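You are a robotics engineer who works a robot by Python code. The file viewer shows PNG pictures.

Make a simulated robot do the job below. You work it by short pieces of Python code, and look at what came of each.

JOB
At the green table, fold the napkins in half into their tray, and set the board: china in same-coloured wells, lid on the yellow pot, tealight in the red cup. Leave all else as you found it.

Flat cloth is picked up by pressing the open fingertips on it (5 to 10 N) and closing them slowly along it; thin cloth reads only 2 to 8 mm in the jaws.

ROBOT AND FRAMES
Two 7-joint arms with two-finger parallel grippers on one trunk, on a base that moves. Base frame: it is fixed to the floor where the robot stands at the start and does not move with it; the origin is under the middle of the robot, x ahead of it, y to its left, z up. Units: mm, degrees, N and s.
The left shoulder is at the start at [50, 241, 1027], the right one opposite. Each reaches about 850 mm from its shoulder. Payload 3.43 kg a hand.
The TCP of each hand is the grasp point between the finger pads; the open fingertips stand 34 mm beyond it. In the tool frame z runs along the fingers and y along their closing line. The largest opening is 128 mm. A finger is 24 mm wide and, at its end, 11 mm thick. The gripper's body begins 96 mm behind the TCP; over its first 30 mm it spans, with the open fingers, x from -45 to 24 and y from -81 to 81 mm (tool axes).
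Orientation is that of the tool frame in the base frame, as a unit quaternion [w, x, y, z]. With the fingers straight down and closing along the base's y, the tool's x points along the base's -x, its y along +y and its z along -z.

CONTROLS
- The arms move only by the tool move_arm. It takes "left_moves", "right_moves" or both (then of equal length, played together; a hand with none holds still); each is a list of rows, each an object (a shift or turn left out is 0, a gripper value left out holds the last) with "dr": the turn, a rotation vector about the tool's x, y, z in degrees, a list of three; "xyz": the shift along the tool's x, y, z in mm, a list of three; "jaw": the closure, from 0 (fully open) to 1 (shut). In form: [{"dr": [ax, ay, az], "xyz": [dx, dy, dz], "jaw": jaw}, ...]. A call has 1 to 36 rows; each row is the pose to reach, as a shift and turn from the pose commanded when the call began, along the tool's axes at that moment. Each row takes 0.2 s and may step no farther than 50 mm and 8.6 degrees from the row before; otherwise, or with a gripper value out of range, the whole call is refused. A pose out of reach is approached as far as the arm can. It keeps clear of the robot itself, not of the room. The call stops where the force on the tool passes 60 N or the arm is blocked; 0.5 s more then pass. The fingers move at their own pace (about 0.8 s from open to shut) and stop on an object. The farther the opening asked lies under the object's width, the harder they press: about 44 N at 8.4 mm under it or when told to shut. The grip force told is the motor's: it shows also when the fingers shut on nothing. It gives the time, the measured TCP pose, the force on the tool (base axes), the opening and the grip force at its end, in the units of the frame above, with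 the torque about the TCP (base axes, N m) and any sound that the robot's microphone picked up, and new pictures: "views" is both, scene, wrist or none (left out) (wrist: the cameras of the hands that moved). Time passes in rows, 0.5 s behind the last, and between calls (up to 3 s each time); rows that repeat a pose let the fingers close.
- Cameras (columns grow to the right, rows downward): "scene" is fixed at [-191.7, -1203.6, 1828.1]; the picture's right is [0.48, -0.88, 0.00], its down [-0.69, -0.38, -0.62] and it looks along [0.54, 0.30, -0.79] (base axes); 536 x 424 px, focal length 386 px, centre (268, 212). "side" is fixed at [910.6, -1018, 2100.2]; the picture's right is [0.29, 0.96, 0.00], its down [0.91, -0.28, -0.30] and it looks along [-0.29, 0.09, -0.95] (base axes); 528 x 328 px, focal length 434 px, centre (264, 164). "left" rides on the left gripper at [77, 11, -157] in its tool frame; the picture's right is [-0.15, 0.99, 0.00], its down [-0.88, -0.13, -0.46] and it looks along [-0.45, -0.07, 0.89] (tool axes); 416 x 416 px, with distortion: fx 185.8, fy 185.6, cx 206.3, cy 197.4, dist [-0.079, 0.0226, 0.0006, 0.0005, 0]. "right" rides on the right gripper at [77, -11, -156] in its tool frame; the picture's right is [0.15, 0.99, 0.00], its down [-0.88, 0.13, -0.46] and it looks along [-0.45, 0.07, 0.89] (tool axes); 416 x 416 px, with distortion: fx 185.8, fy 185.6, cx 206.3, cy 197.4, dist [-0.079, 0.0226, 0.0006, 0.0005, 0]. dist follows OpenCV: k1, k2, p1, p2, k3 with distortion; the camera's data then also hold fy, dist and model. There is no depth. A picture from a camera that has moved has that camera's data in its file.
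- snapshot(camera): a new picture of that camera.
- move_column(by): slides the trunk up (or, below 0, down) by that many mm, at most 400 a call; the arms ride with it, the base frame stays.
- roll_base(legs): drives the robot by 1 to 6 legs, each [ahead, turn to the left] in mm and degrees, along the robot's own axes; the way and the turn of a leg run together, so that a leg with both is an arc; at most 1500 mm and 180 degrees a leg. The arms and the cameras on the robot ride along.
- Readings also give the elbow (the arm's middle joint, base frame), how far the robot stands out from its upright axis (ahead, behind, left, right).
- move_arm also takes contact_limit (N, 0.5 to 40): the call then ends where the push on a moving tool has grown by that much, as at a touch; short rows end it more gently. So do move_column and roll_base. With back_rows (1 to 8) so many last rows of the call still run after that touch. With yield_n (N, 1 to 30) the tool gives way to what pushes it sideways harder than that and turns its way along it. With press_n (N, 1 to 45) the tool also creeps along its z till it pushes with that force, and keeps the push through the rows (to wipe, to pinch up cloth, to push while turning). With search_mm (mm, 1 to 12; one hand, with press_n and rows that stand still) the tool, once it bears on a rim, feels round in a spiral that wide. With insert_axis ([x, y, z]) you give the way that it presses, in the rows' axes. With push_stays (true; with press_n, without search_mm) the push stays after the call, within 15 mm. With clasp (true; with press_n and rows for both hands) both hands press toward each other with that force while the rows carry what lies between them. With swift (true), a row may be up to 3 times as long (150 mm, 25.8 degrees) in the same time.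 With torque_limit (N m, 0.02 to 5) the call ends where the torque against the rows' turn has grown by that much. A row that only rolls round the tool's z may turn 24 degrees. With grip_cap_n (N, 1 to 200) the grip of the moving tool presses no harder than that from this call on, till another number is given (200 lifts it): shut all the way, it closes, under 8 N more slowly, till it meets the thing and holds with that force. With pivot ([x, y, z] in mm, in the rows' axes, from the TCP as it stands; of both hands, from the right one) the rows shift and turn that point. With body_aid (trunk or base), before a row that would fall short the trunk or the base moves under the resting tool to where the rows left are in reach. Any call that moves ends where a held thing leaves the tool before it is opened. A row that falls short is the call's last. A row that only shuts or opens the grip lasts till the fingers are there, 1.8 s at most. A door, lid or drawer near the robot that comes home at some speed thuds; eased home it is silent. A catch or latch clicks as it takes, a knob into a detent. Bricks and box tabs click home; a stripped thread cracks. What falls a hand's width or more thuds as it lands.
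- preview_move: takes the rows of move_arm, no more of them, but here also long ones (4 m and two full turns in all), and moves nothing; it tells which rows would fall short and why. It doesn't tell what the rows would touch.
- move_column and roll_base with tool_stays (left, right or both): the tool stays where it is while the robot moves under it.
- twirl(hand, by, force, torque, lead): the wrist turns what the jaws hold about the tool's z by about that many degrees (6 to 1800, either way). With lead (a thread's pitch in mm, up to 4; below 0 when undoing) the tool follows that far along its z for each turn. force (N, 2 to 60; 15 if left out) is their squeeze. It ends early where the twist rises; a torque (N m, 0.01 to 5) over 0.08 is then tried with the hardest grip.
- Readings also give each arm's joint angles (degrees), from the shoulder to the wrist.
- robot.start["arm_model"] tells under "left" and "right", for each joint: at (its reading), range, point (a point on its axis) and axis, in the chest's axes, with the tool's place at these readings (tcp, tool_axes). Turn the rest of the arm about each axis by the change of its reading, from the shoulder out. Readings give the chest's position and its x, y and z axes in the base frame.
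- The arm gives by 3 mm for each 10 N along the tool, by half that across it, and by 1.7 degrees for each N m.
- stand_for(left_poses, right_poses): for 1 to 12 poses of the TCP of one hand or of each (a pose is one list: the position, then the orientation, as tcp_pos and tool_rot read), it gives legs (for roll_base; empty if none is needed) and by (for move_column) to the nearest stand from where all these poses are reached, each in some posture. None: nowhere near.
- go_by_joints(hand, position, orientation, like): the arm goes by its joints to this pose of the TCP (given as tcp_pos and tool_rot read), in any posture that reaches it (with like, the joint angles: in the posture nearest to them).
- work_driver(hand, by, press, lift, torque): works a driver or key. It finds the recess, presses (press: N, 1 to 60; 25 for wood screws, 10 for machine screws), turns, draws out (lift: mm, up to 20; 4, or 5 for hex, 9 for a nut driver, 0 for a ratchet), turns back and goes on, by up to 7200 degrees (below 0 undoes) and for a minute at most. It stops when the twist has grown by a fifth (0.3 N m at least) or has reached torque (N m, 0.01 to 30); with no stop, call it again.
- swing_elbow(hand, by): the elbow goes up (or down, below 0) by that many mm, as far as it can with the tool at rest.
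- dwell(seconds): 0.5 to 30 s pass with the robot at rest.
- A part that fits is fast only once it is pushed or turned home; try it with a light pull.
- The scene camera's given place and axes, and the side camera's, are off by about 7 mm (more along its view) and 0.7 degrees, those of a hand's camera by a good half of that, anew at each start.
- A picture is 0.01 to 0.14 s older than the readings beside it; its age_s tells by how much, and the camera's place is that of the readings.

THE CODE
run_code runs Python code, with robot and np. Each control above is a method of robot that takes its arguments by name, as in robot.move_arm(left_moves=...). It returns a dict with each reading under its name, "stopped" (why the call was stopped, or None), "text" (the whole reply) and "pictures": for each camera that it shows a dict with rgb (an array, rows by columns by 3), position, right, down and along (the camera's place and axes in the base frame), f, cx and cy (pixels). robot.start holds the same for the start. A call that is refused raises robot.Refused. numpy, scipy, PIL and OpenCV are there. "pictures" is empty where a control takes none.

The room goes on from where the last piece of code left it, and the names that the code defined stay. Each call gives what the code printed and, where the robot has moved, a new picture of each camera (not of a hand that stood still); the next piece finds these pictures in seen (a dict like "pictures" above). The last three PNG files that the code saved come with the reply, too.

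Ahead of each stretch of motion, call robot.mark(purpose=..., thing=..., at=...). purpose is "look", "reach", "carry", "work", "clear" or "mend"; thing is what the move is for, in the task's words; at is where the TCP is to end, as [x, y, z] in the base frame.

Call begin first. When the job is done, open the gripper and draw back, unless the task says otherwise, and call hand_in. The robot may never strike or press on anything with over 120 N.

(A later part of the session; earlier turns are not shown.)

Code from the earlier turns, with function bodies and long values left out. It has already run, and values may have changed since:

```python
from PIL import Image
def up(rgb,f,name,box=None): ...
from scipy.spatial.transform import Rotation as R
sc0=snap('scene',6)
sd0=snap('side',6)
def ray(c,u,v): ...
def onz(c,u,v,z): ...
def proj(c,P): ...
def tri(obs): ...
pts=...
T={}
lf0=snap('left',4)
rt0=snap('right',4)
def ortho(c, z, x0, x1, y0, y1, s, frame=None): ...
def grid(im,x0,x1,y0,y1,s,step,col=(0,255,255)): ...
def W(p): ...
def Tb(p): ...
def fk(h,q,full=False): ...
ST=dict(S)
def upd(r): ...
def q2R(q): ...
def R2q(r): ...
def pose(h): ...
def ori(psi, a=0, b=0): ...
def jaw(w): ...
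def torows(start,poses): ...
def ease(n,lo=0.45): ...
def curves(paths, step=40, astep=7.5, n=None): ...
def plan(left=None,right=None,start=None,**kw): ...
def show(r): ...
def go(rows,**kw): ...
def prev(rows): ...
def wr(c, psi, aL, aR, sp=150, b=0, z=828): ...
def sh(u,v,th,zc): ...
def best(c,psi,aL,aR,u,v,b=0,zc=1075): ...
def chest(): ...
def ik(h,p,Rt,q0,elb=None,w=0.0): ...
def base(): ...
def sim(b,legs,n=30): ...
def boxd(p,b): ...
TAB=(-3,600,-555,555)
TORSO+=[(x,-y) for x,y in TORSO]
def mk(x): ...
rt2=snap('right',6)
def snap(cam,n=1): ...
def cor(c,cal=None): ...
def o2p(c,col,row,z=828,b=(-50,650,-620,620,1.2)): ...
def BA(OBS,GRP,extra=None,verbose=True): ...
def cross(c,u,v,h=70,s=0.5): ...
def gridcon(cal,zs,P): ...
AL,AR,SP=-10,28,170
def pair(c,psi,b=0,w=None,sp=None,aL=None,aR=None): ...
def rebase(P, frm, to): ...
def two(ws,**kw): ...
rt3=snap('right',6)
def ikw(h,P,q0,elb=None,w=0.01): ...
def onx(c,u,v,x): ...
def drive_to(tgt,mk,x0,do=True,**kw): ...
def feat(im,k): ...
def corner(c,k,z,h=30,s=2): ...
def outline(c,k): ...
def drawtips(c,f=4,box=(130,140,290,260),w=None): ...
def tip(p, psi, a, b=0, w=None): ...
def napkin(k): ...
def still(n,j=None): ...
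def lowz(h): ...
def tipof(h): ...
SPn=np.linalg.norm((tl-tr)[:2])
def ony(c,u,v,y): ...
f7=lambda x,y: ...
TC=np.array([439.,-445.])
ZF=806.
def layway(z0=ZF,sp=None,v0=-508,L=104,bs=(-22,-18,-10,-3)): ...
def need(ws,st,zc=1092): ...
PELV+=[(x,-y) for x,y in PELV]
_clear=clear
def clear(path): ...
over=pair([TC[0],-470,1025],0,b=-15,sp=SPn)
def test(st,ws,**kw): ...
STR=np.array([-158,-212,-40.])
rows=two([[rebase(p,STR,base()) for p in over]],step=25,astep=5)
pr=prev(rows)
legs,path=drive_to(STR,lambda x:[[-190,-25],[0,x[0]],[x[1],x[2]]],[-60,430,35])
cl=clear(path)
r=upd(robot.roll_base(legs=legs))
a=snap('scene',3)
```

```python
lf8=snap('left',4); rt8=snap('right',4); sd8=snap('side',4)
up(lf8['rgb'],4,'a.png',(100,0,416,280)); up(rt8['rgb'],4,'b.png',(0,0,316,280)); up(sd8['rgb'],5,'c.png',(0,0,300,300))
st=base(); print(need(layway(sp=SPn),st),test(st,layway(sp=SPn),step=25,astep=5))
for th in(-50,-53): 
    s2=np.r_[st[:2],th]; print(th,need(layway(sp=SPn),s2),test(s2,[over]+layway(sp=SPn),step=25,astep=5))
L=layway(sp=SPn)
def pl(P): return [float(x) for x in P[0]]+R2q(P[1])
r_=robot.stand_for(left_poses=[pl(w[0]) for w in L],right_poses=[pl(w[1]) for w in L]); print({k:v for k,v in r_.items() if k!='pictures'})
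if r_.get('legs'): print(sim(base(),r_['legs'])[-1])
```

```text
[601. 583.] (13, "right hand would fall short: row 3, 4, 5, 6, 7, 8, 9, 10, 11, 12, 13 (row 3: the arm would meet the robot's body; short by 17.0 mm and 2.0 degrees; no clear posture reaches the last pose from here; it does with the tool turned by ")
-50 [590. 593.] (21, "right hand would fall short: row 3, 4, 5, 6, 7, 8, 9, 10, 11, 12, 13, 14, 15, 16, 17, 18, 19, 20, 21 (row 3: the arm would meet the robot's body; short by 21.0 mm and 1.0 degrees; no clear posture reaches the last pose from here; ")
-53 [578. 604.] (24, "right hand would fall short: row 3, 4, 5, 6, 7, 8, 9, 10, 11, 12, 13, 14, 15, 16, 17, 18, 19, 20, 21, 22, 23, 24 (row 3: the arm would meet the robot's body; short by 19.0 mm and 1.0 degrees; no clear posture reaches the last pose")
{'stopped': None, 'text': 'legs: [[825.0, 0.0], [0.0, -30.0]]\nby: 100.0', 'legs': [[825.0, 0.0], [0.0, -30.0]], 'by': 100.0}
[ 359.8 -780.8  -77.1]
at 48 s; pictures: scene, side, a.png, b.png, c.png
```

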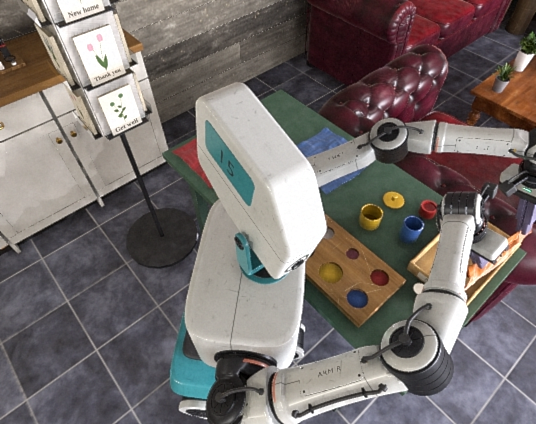

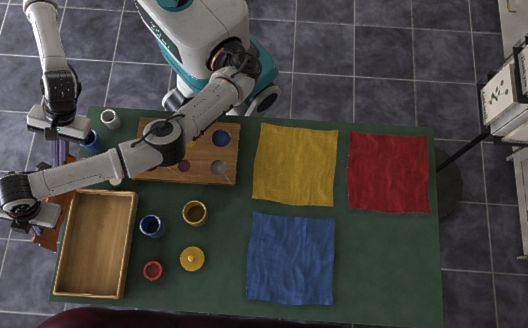

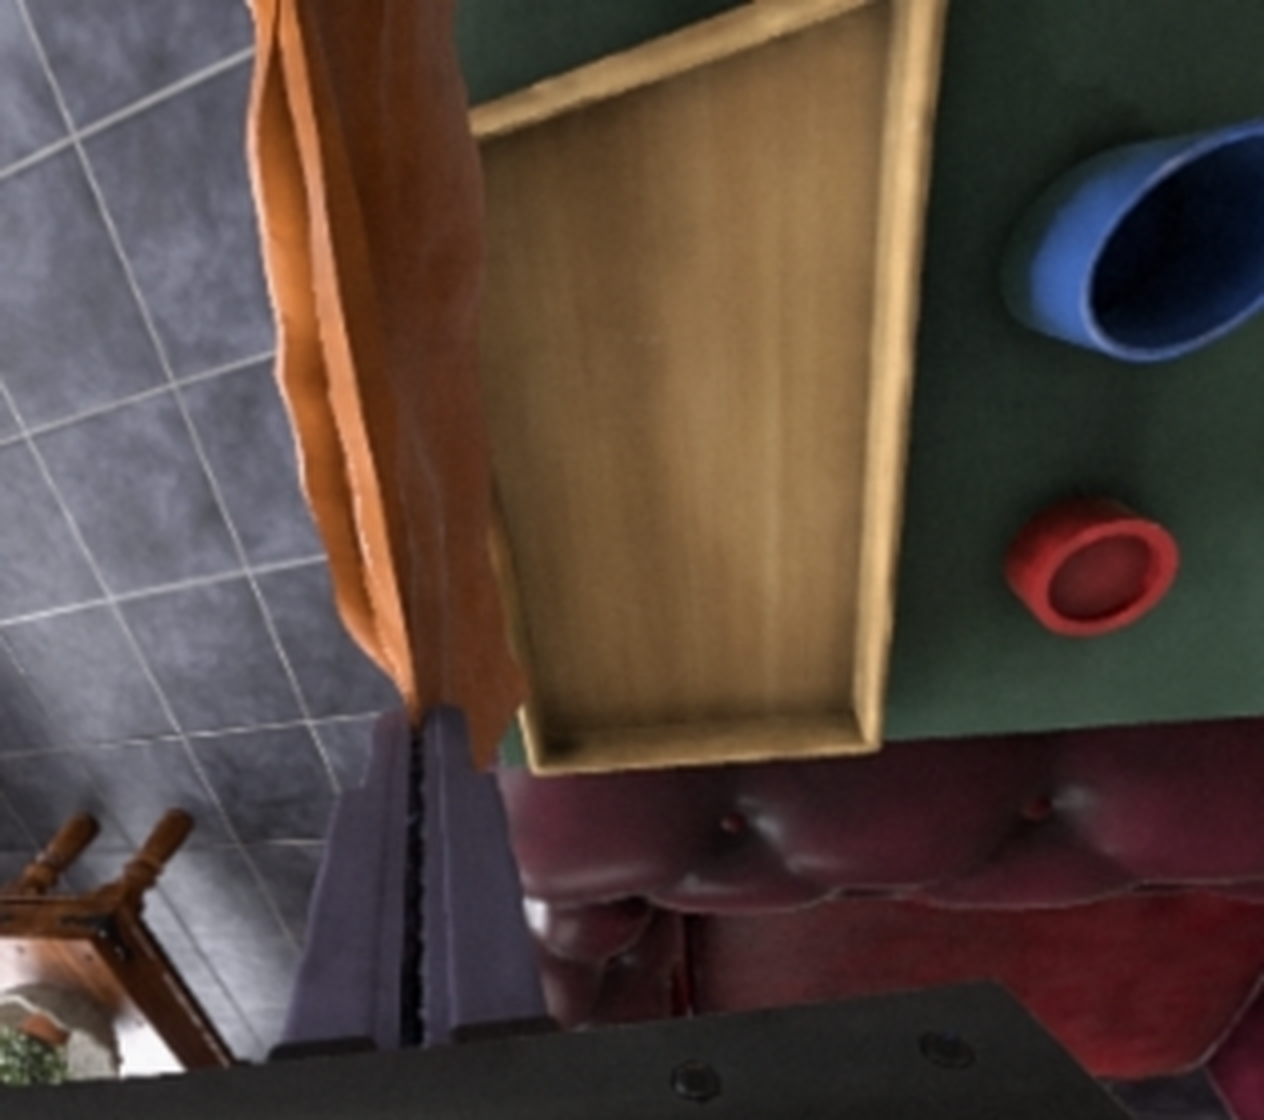

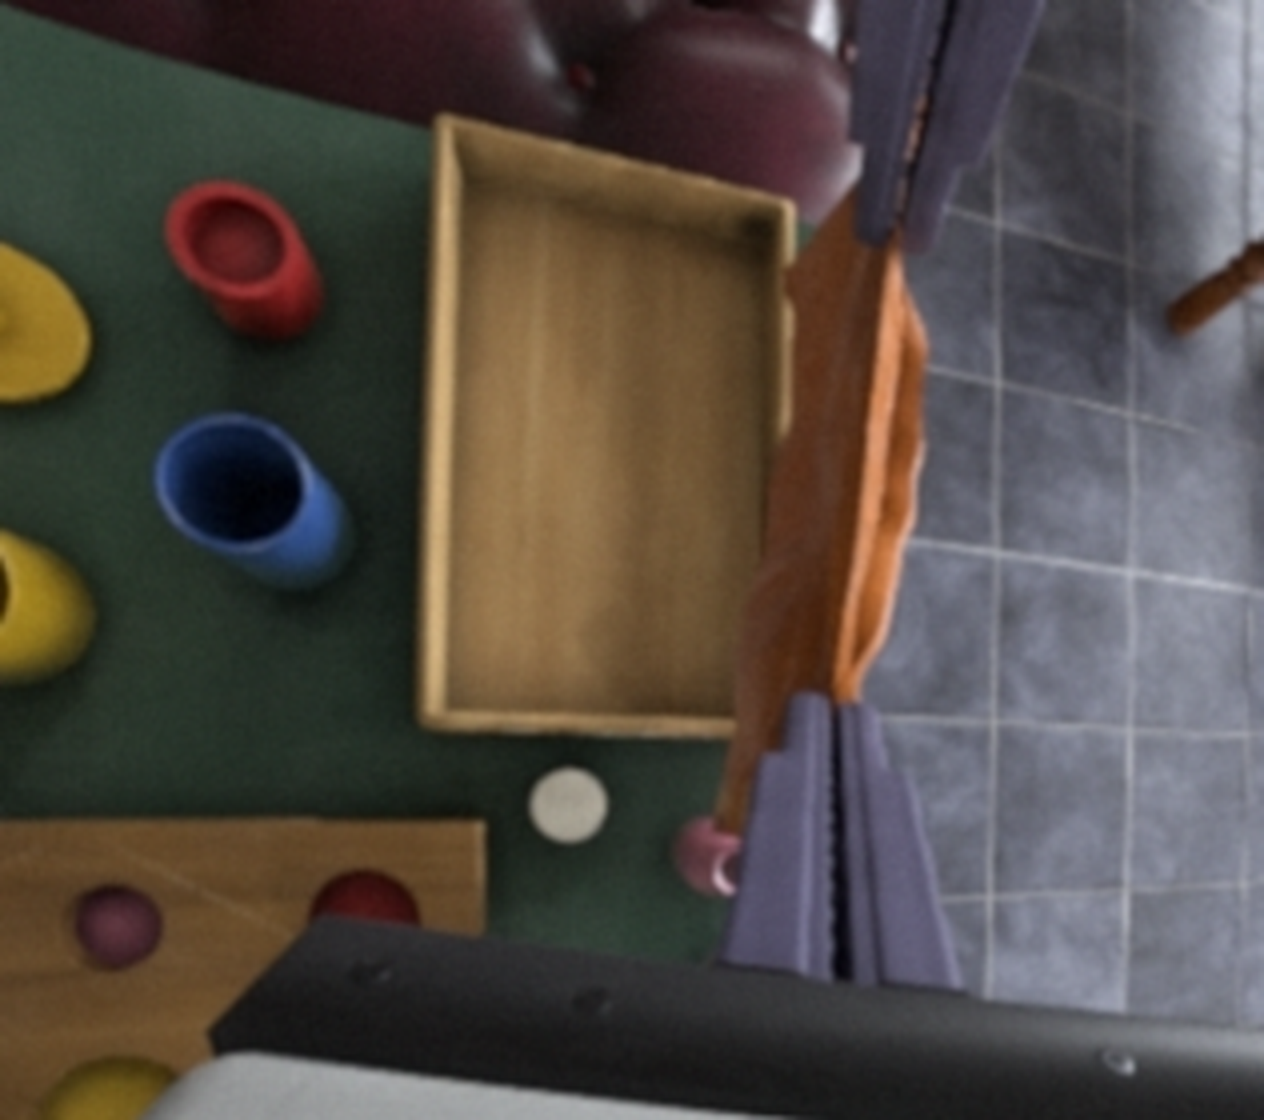

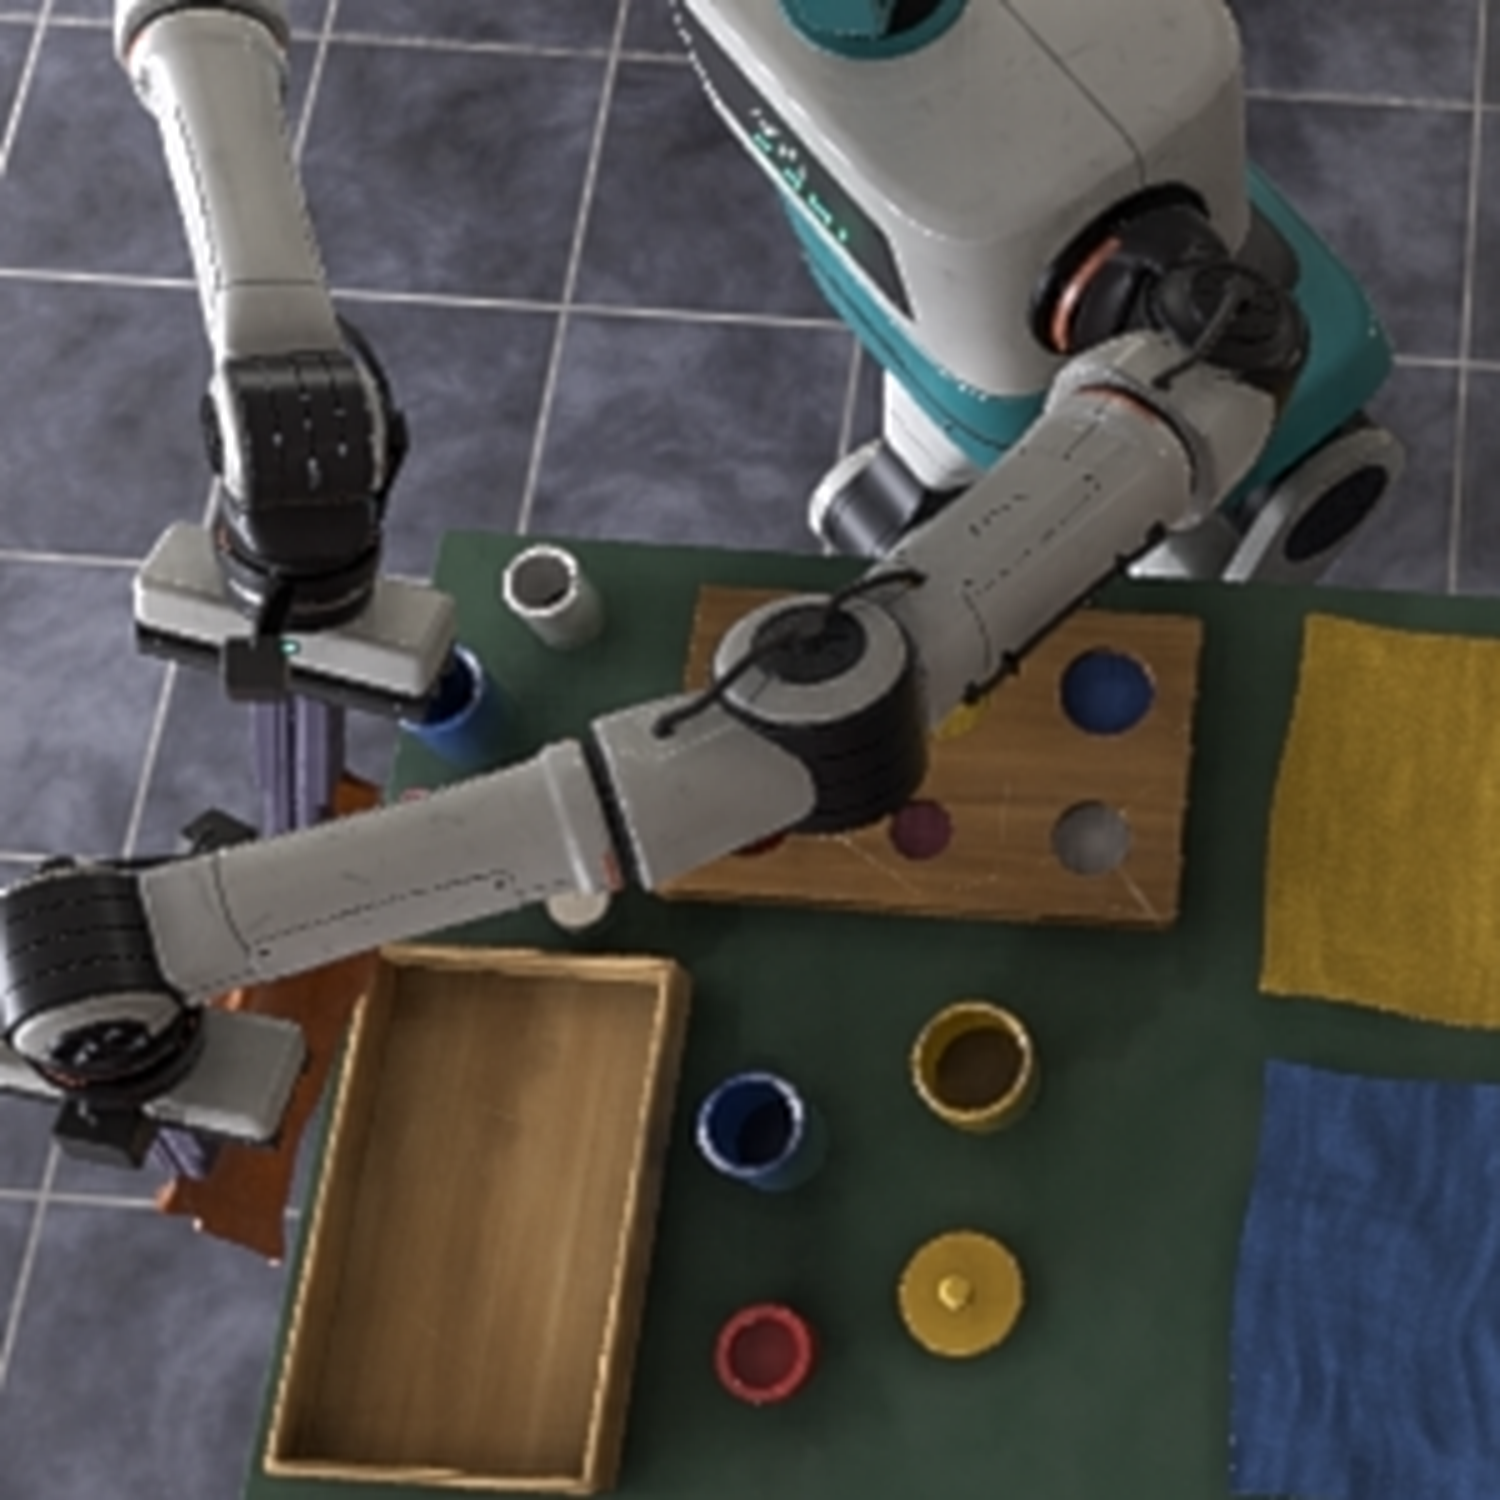

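```python
def vert(u0):
    return lambda P: W(np.c_[np.full(len(P),u0),P[:,1],P[:,0]])
b=(450,850,-100,650,1.0)
ims=[grid((np.clip((ortho(cor(c),0,*b,frame=vert(0))/255.)**0.6,0,1)*255).astype(np.uint8),*b,50) for c in(rt0,lf0,sc0,rt2)]
Image.fromarray(np.vstack([np.hstack(ims[:2]),np.hstack(ims[2:])])).save('a.png')
print([Tb(c['position']) for c in(rt0,lf0,sc0,rt2)])
```

```text
[array([-268.3,  412.7, 1116. ]), array([-304.2,  796.6, 1197.7]), array([-399.2, -517.2, 1828.1]), array([-179.9,   49. , 1223.6])]
at 48 s; pictures: a.png
```

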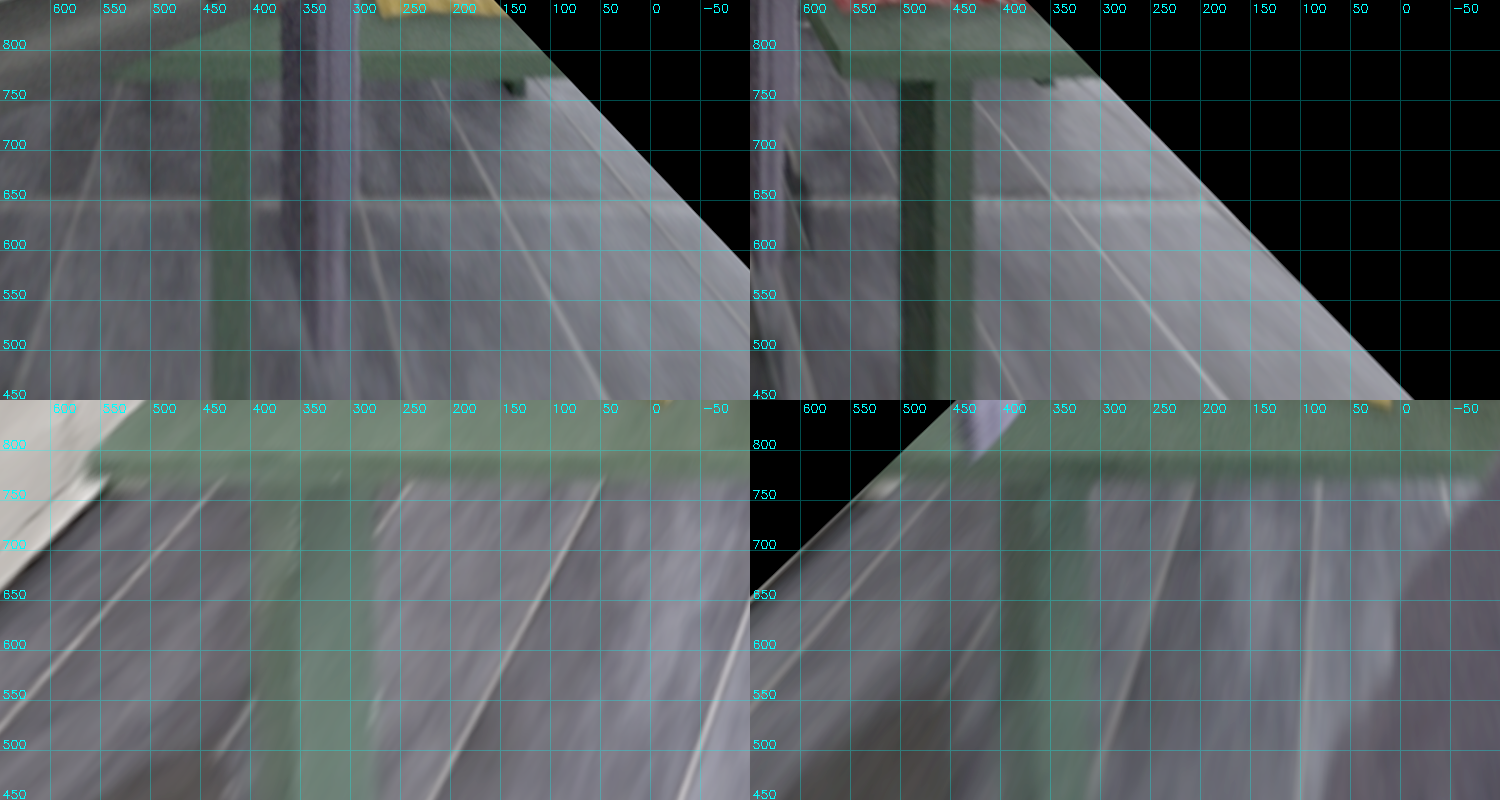

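```python
for k in('white','blue2','pink','tea','pot','blue1','red','lid','knob'):
    a,b_=pts[k]; P,e=tri([(cor(sc0),a[0]/3,a[1]/3),(cor(sd0),b_[0]/3,b_[1]/3)]); T[k]=P; print(k,Tb(P),e)
def pair(c,psi,b=0,w=None,sp=None,aL=None,aR=None,bR=None):
    sp=sp or SP; d=np.array([np.cos(np.radians(psi)),np.sin(np.radians(psi)),0]); c=np.array(c,float)
    return tip(c+d*sp/2,psi+180,AL if aL is None else aL,-b,w),tip(c-d*sp/2,psi,AR if aR is None else aR,b if bR is None else bR,w)
def layway(z0=ZF,sp=None,v0=-508,L=104,bs=(-22,-18,-10,-3),bRs=(-8,-6,-2,2),aL=-20,aR=38,u=None):
    u=TC[0] if u is None else u
    cs=[[u,v0-2,z0+L+45],[u,v0+4,z0+L+2],[u,v0+L*0.62,z0+L*0.48],[u,v0+L+12,z0+10]]
    return [pair(c,0,b=b,bR=br,sp=sp,aL=aL,aR=aR) for c,b,br in zip(cs,bs,bRs)]
def azi(ws,st,zc=1092):
    o=[]
    for l,r_ in ws:
        p=R.from_euler('z',-st[2],degrees=True).apply(Tb(r_[0]-236*r_[1].apply([0,0,1]))-[st[0],st[1],zc])-[50,-241,0]; d=np.linalg.norm(p)
        o.append(np.degrees(np.arcsin(p[1]/d)-np.arccos(min(1,d/611))))
    return np.round(o)
st=base()
for aL,aR in((-15,33),(-20,38),(-20,42)):
  for th in(-47.1,-43):
    L=layway(sp=SPn,aL=aL,aR=aR); s2=np.r_[st[:2],th]
    print(aL,aR,th,need(L,s2),azi(L,s2),test(s2,L,step=25,astep=5))
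```

```text
white [  57.5 -467.8  861.5] [0.1, 0.1]
blue2 [ 134.2 -514.9  874. ] [0.1, 0.1]
pink [ 220.9 -499.9  899.9] [0.2, 0.2]
tea [ 246.9 -423.9  824.8] [0.2, 0.2]
pot [ 335.7 -168.2  853.6] [0.7, 0.7]
blue1 [ 385.  -286.8  871. ] [0.3, 0.3]
red [ 508.  -268.5  836.1] [0.5, 0.5]
lid [ 465.4 -166.4  809.5] [0.2, 0.2]
knob [ 465.1 -167.1  822.3] [1.1, 1.1]
-15 33 -47.1 [584. 571.] [15. 14. 17. 20.] (13, 'every row is in reach')
-15 33 -43 [601. 555.] [ 8.  7. 10. 14.] (13, 'every row is in reach')
-20 38 -47.1 [568. 551.] [10.  9. 13. 16.] (13, 'every row is in reach')
-20 38 -43 [585. 535.] [ 3.  3.  6. 10.] (13, 'every row is in reach')
-20 42 -47.1 [568. 535.] [ 7.  6. 10. 14.] (13, 'every row is in reach')
-20 42 -43 [585. 519.] [ 0. -0.  4.  8.] (13, 'every row is in reach')
at 48 s; pictures: scene, side
```

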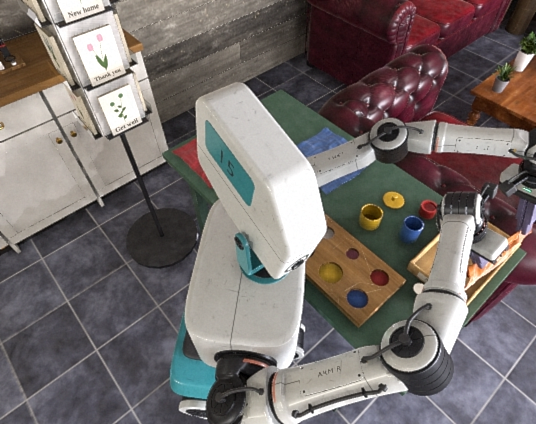

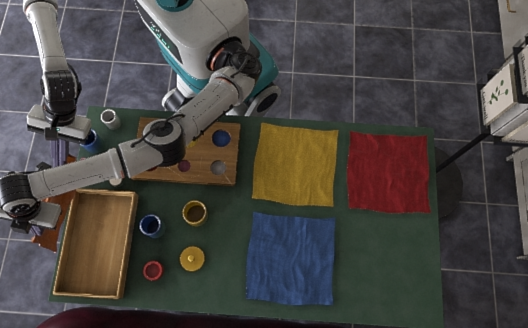

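```python
L=layway(sp=SPn,aL=-17,aR=35,u=442,v0=-503)
w0=pair([428,-508,1008],-1,b=-20,bR=-10,sp=SPn,aL=-16,aR=34)
rows=two([w0,L[0]],step=22,astep=4); pr=prev(rows); assert 'every row' in pr['text']
robot.mark(purpose='carry',thing='orange napkin',at=[float(x) for x in L[0][0][0]])
r=go(rows); print(tipof('left'),tipof('right'))
lf9=snap('left',3); rt9=snap('right',3); sd9=snap('side',4); sc9=snap('scene',3)
def sheet(items,name='a.png'):
    ims=[np.array(Image.fromarray(np.asarray(c['rgb']).astype(np.uint8)).crop(box).resize((int((box[2]-box[0])*f),int((box[3]-box[1])*f)),Image.LANCZOS)) for c,f,box in items]
    H=max(i.shape[0] for i in ims); Image.fromarray(np.hstack([np.pad(i,((0,H-i.shape[0]),(0,4),(0,0))) for i in ims])).save(name)
sheet([(lf9,3,(100,0,380,280)),(rt9,3,(50,0,300,280))],'a.png'); sheet([(sd9,5,(0,150,160,328)),(sc9,5,(386,170,536,340))],'b.png')
```

```text
7 rows: every row is in reach
t 49.7 stopped: None
  left T [ 514.6 -492.6  987.8] F [0.0, -1.9, 1.6] w 1.9 g 43.9 q [109.2, 28.9, -112.4, 46.4, -74.6, 65.7, -113.8] elb [ 288.3 -153.7 1177. ]
  right T [ 340.6 -501.2  989.1] F [-2.7, -0.1, -2.0] w 1.9 g 41.3 q [107.0, -11.7, -100.9, 51.8, -85.6, 57.7, 17.2] elb [ -89.3 -531.8 1176. ]
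  base T [-202.1 -176.8] -47.1 chest [112.7, -954.6, 1092.1] out [750.0, 280.0, 440.0, 300.0]
[ 524.5 -504.8  957.6] [ 360.1 -505.   961.5]
at 50 s; pictures: scene, right, left, side, a.png, b.png
```

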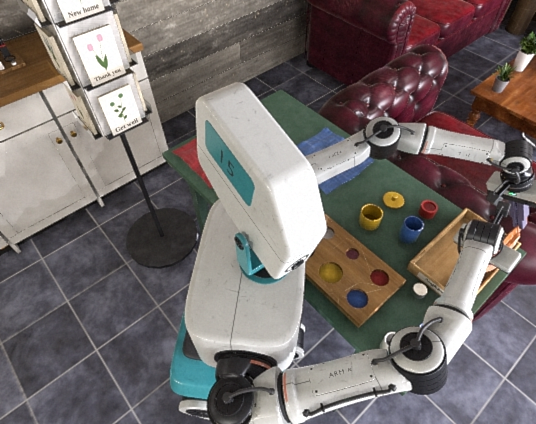

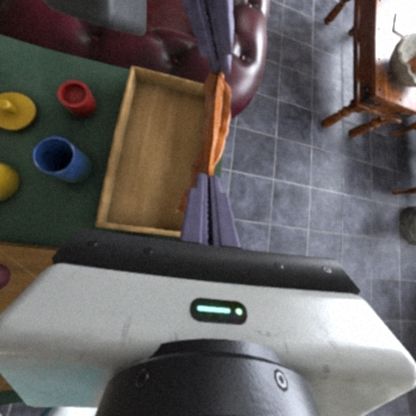

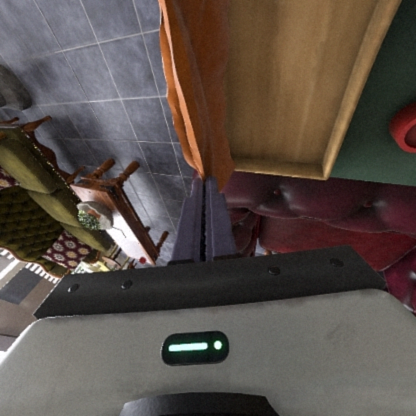

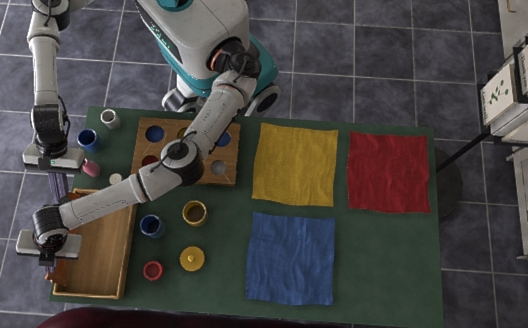

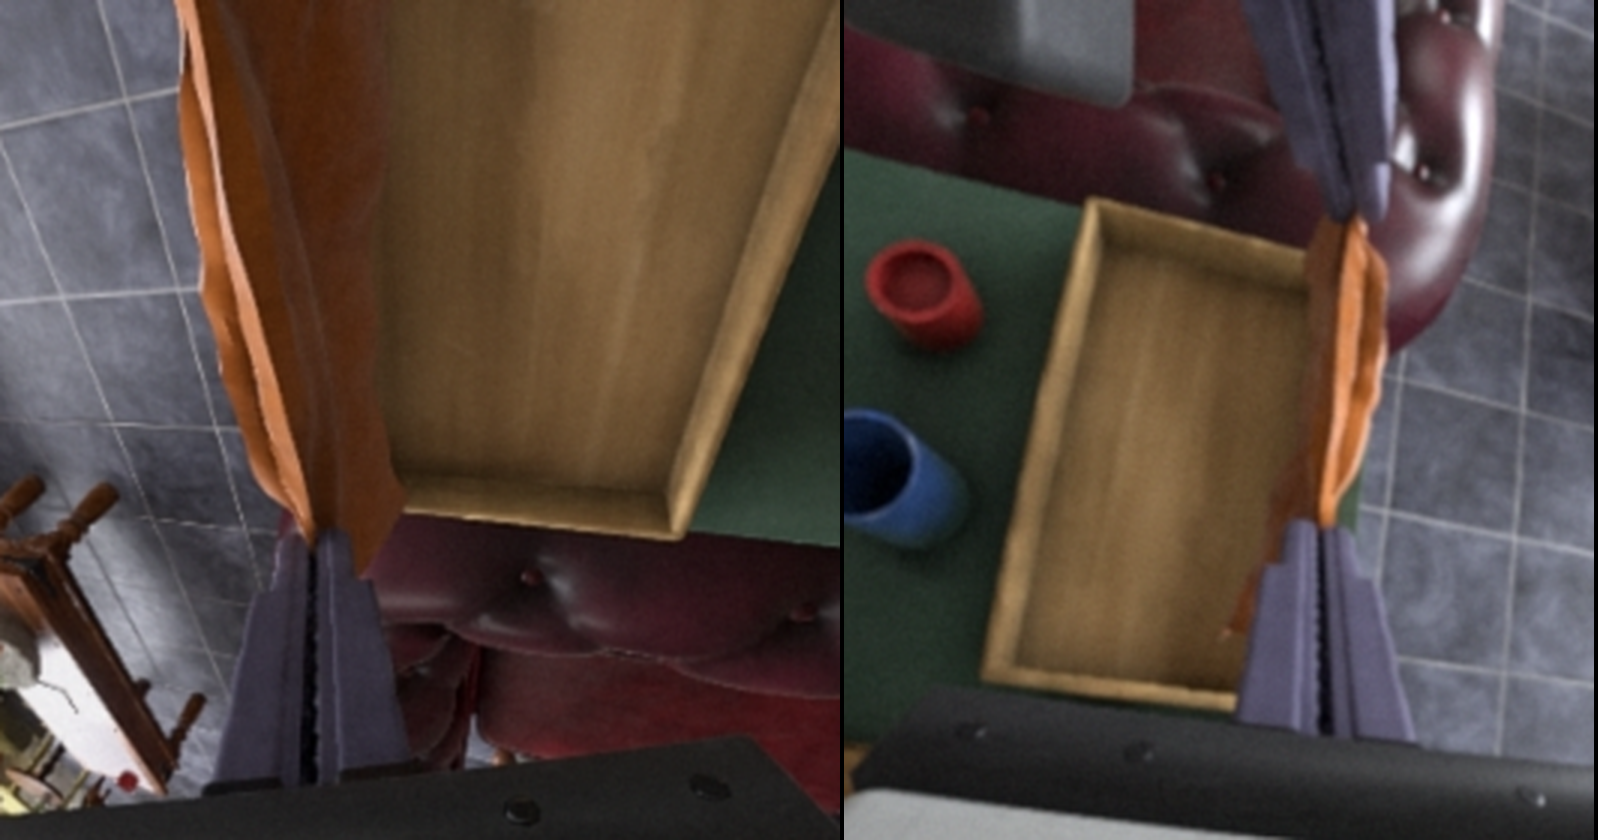

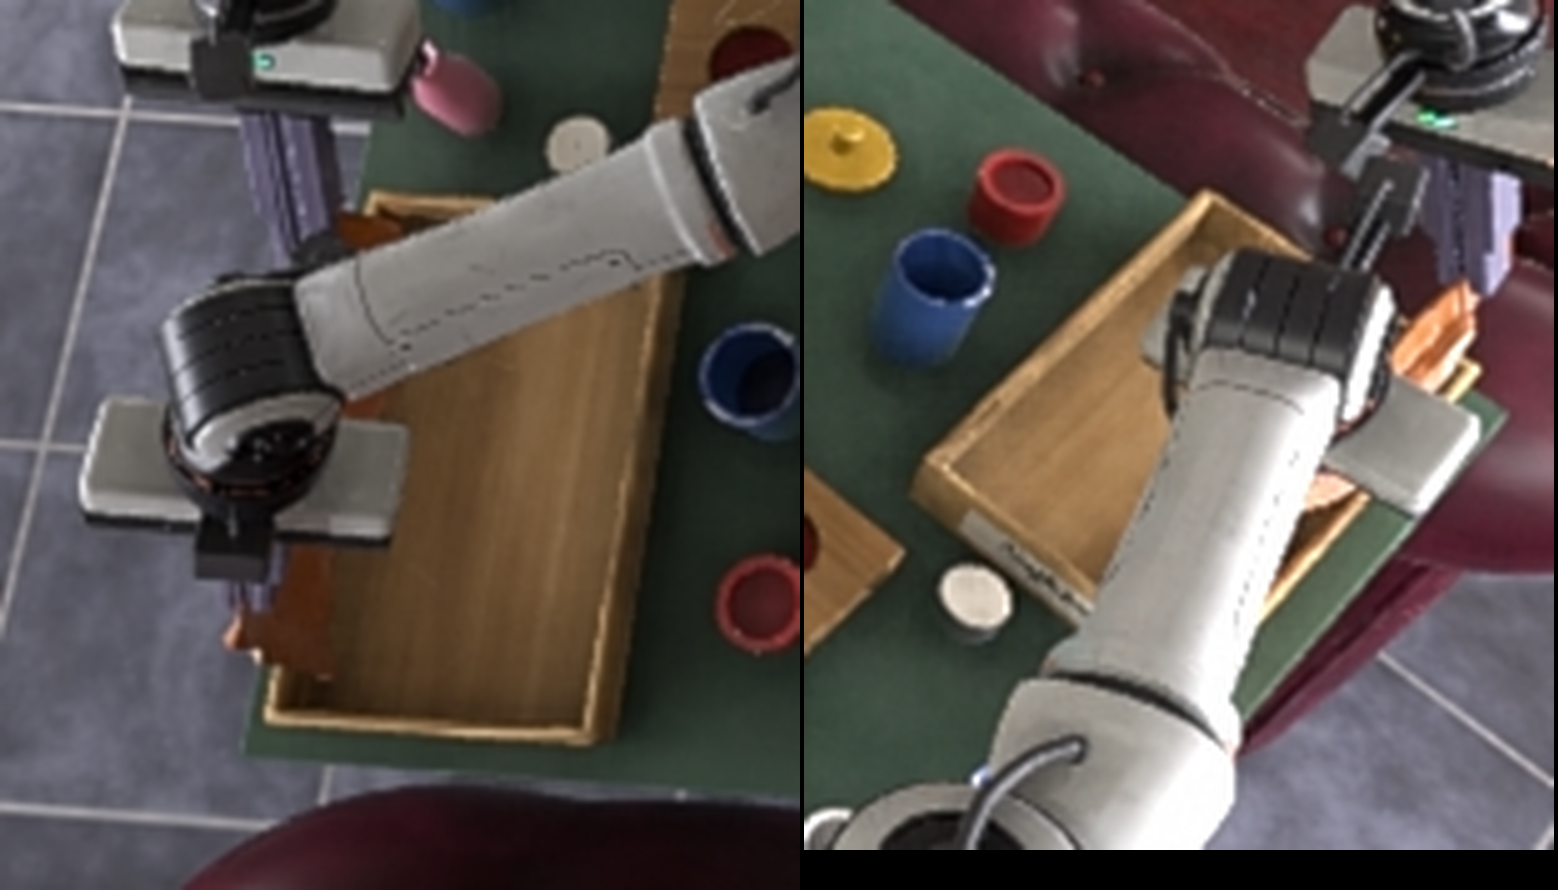

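```python
P,e=tri([(cor(lf9),100+405/3,493/3),(cor(sd9),331/5,150+680/5)]); print(Tb(P),e)
P,e=tri([(cor(rt9),50+378/3,637/3),(cor(sd9),404/5,150+218/5)]); print(Tb(P),e)
P,e=tri([(cor(lf8),100+528/4,690/4),(cor(sd8),278/5,1260/5)]); print(Tb(P),e)
for z in(835,845,855): print(z,Tb(onz(cor(lf9),100+385/3,100/3,z)),Tb(onz(cor(lf9),100+378/3,350/3,z)),Tb(onz(cor(rt9),50+378/3,637/3,z)),Tb(onz(cor(rt9),50+458/3,350/3,z)))
P,e=tri([(cor(lf9),100+200/3,290/3),(cor(rt9),50+(1384-844)/3,330/3)]); print('bulge',Tb(P),e)
for c,xy in((lf9,(100+683/3,538/3)),(rt9,(50+(1088-844)/3,199/3)),(rt9,(50+(985-844)/3,680/3))): print('rim',Tb(onz(cor(c),*xy,838)))
```

```text
[ 566.3 -498.3  852.9] [0.4, 0.4]
[ 322.5 -475.4  930.6] [2.2, 2.2]
[ 482.3 -511.7  927.1] [0.1, 0.1]
835 [ 399.9 -505.2  835. ] [ 496.  -514.2  835. ] [ 328.6 -482.3  835. ] [ 521.3 -505.   835. ]
845 [ 399.6 -502.6  845. ] [ 492.1 -511.3  845. ] [ 328.2 -481.7  845. ] [ 515.1 -503.7  845. ]
855 [ 399.3 -500.   855. ] [ 488.1 -508.4  855. ] [ 327.7 -481.1  855. ] [ 508.8 -502.4  855. ]
bulge [ 421.9 -503.2 1006.7] [7.3, 7.3]
rim [ 588.  -356.2  838. ]
rim [ 589.3 -355.3  838. ]
rim [ 287.2 -358.8  838. ]
at 50 s; pictures: none, as the robot has not moved
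```

```python
def laypath(z0,sp,u=437,aL=-17,aR=35,v0=-506,Lh=104):
    cs=[[v0,Lh+16,-19,-7],[v0+14,Lh-6,-17,-6],[v0+46,Lh-34,-13,-4],[v0+80,Lh-68,-8,-1],[v0+108,10,-4,0]]
    return [pair([u,v,z0+dz],0,b=b,bR=br,sp=sp,aL=aL,aR=aR) for v,dz,b,br in cs]
L=laypath(ZF,SPn)
rows=two(L,step=14,astep=4); pr=prev(rows); assert 'every row' in pr['text']
robot.mark(purpose='work',thing='orange napkin',at=[float(x) for x in L[-1][0][0]])
r=go(rows); print(tipof('left'),tipof('right'),lowz('left'),lowz('right'))
lf9=snap('left',3); rt9=snap('right',3); sd9=snap('side',4); sc9=snap('scene',3)
sheet([(lf9,2.5,(0,0,330,300)),(rt9,2.5,(100,0,416,300))],'a.png'); sheet([(sd9,5,(20,150,180,328)),(sc9,5,(386,170,536,340))],'b.png')
```

```text
13 rows: every row is in reach
t 53.3 stopped: None
  left T [ 509.1 -396.4  853.3] F [1.4, -1.6, 0.4] w 1.9 g 44.4 q [105.1, 35.8, -123.8, 61.6, -82.3, 65.0, -107.8] elb [ 305.1 -121.7 1149. ]
  right T [ 334.9 -398.   850.6] F [-1.8, -2.7, -3.2] w 1.9 g 41.1 q [96.0, -17.2, -108.9, 60.4, -96.3, 45.5, 38.8] elb [ -67.8 -515.1 1116. ]
  base T [-202.1 -176.8] -47.1 chest [112.5, -954.8, 1091.6] out [680.0, 280.0, 480.0, 300.0]
[ 519.1 -398.7  820.9] [ 354.4 -398.1  822.8] 816.9441290512327 815.8649785164824
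at 53 s; pictures: scene, right, left, side, a.png, b.png
```

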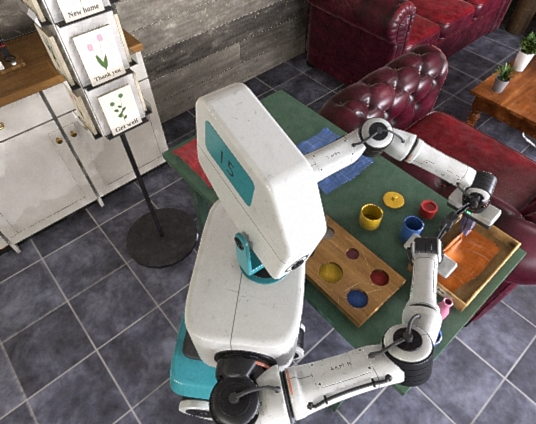

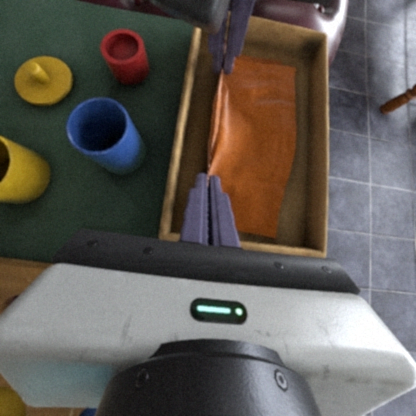

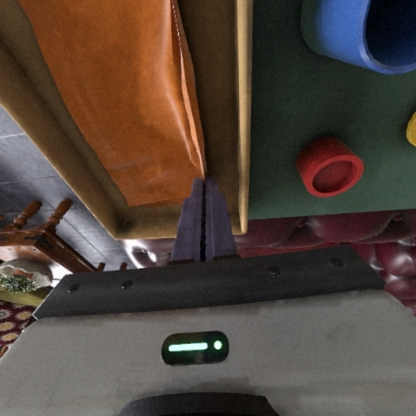

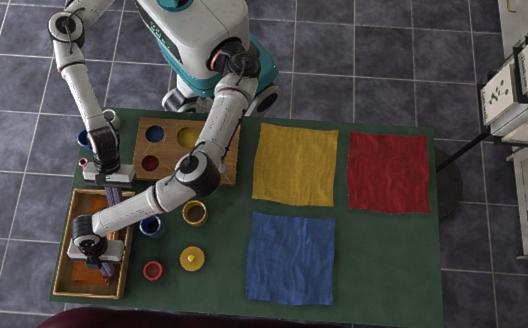

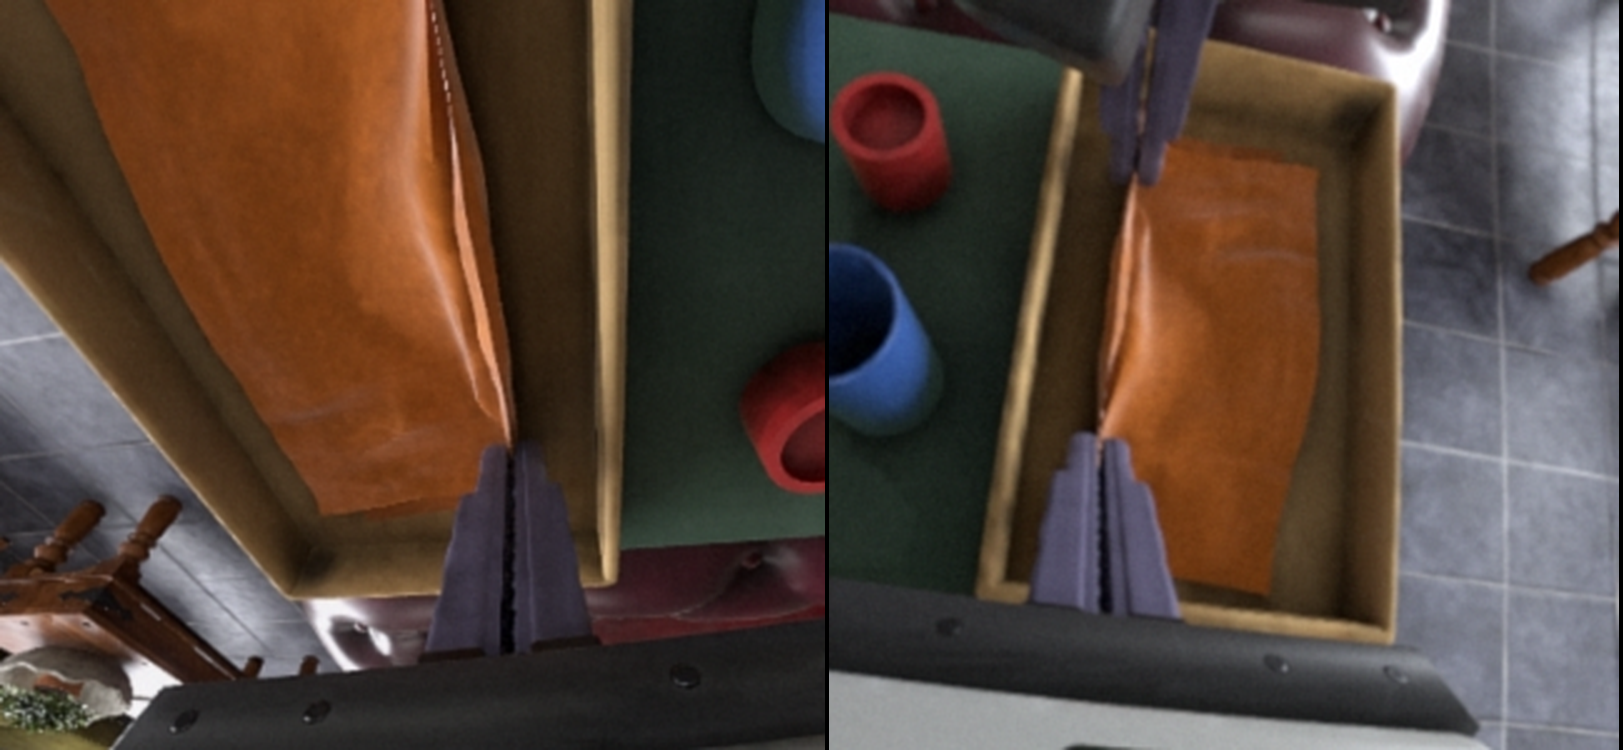

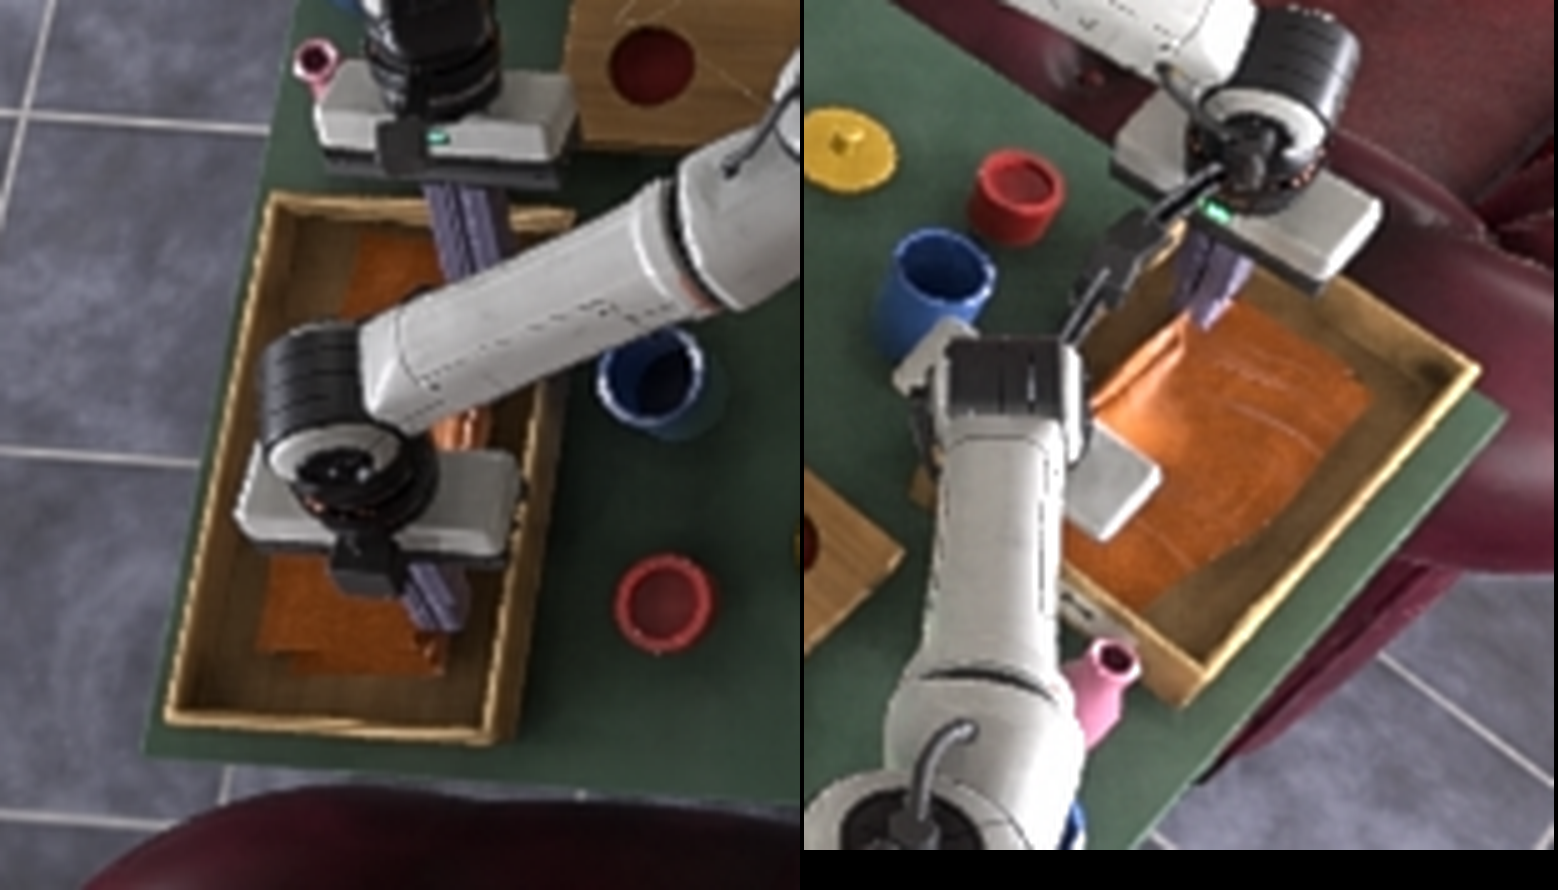

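```python
def release(nxt,wopen=24):
    tl,tr=tipof('left'),tipof('right'); u=(tl[0]+tr[0])/2; v=(tl[1]+tr[1])/2; sp=abs(tl[0]-tr[0]); z=min(lowz('left'),lowz('right'))
    k=dict(sp=sp,aL=-17,aR=35)
    a=pair([u,v+2,z],0,b=-4,bR=0,w=wopen,**k); b=pair([u,v+4,z+1],0,b=-4,bR=0,w=wopen,**k)
    rest=curves([[(*b[i][:2],None),pair([u,v+5,z+45],0,b=-4,bR=0,w=wopen,**k)[i],pair([u-10,v,935],0,b=-4,bR=0,w=wopen,**k)[i]]+[w[i] for w in nxt] for i in(0,1)],step=30,astep=6)
    return {h+'_moves':torows(pose(h),[a[i],b[i],b[i]]+rest[i]) for i,h in enumerate(('left','right'))}
nc,npsi=napkin('yel'); print(nc,npsi)
SY=np.r_[base()[:2],22.]
PK=dict(aL=-13,aR=31)
hov=pair([nc[0]+20,nc[1],950],npsi,w=50,**PK)
print(need([hov,pair([*nc,800],npsi,**PK)],SY),azi([hov,pair([*nc,800],npsi,**PK)],SY),test(SY,[hov,pair([*nc,800],npsi,**PK)]))
rows=release([[rebase(p,SY,base()) for p in hov]]); pr=prev(rows); assert 'every row' in pr['text']
robot.mark(purpose='clear',thing='orange napkin',at=[float(x) for x in rebase(hov[0],SY,base())[0]])
r=go(rows)
sd9=snap('side',4); sc9=snap('scene',3)
sheet([(sd9,5,(20,150,180,328)),(sc9,5,(386,170,536,340))],'b.png')
```

```text
[153.2 121.6] 88.16109442912986
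[445. 375.] [-25. -24.] (16, 'every row is in reach')
19 rows: every row is in reach
t 57.6 stopped: None
  left T [ 284.1 -395.2  985.7] F [0.9, -1.4, -0.4] w 50.0 g 0.1 q [127.7, 30.5, -119.7, 94.1, -70.2, 87.4, -60.2] elb [ 264.7 -116.7 1253. ]
  right T [ 113.5 -455.1  985.9] F [-1.9, -1.5, -4.2] w 50.0 g 0.0 q [111.8, 27.1, -95.5, 111.6, -80.6, 57.9, 20.3] elb [-255.2 -655.6 1196. ]
  base T [-202.1 -176.8] -47.1 chest [112.7, -954.7, 1091.8] out [550.0, 280.0, 460.0, 420.0]
at 58 s; pictures: scene, right, left, side, b.png
```

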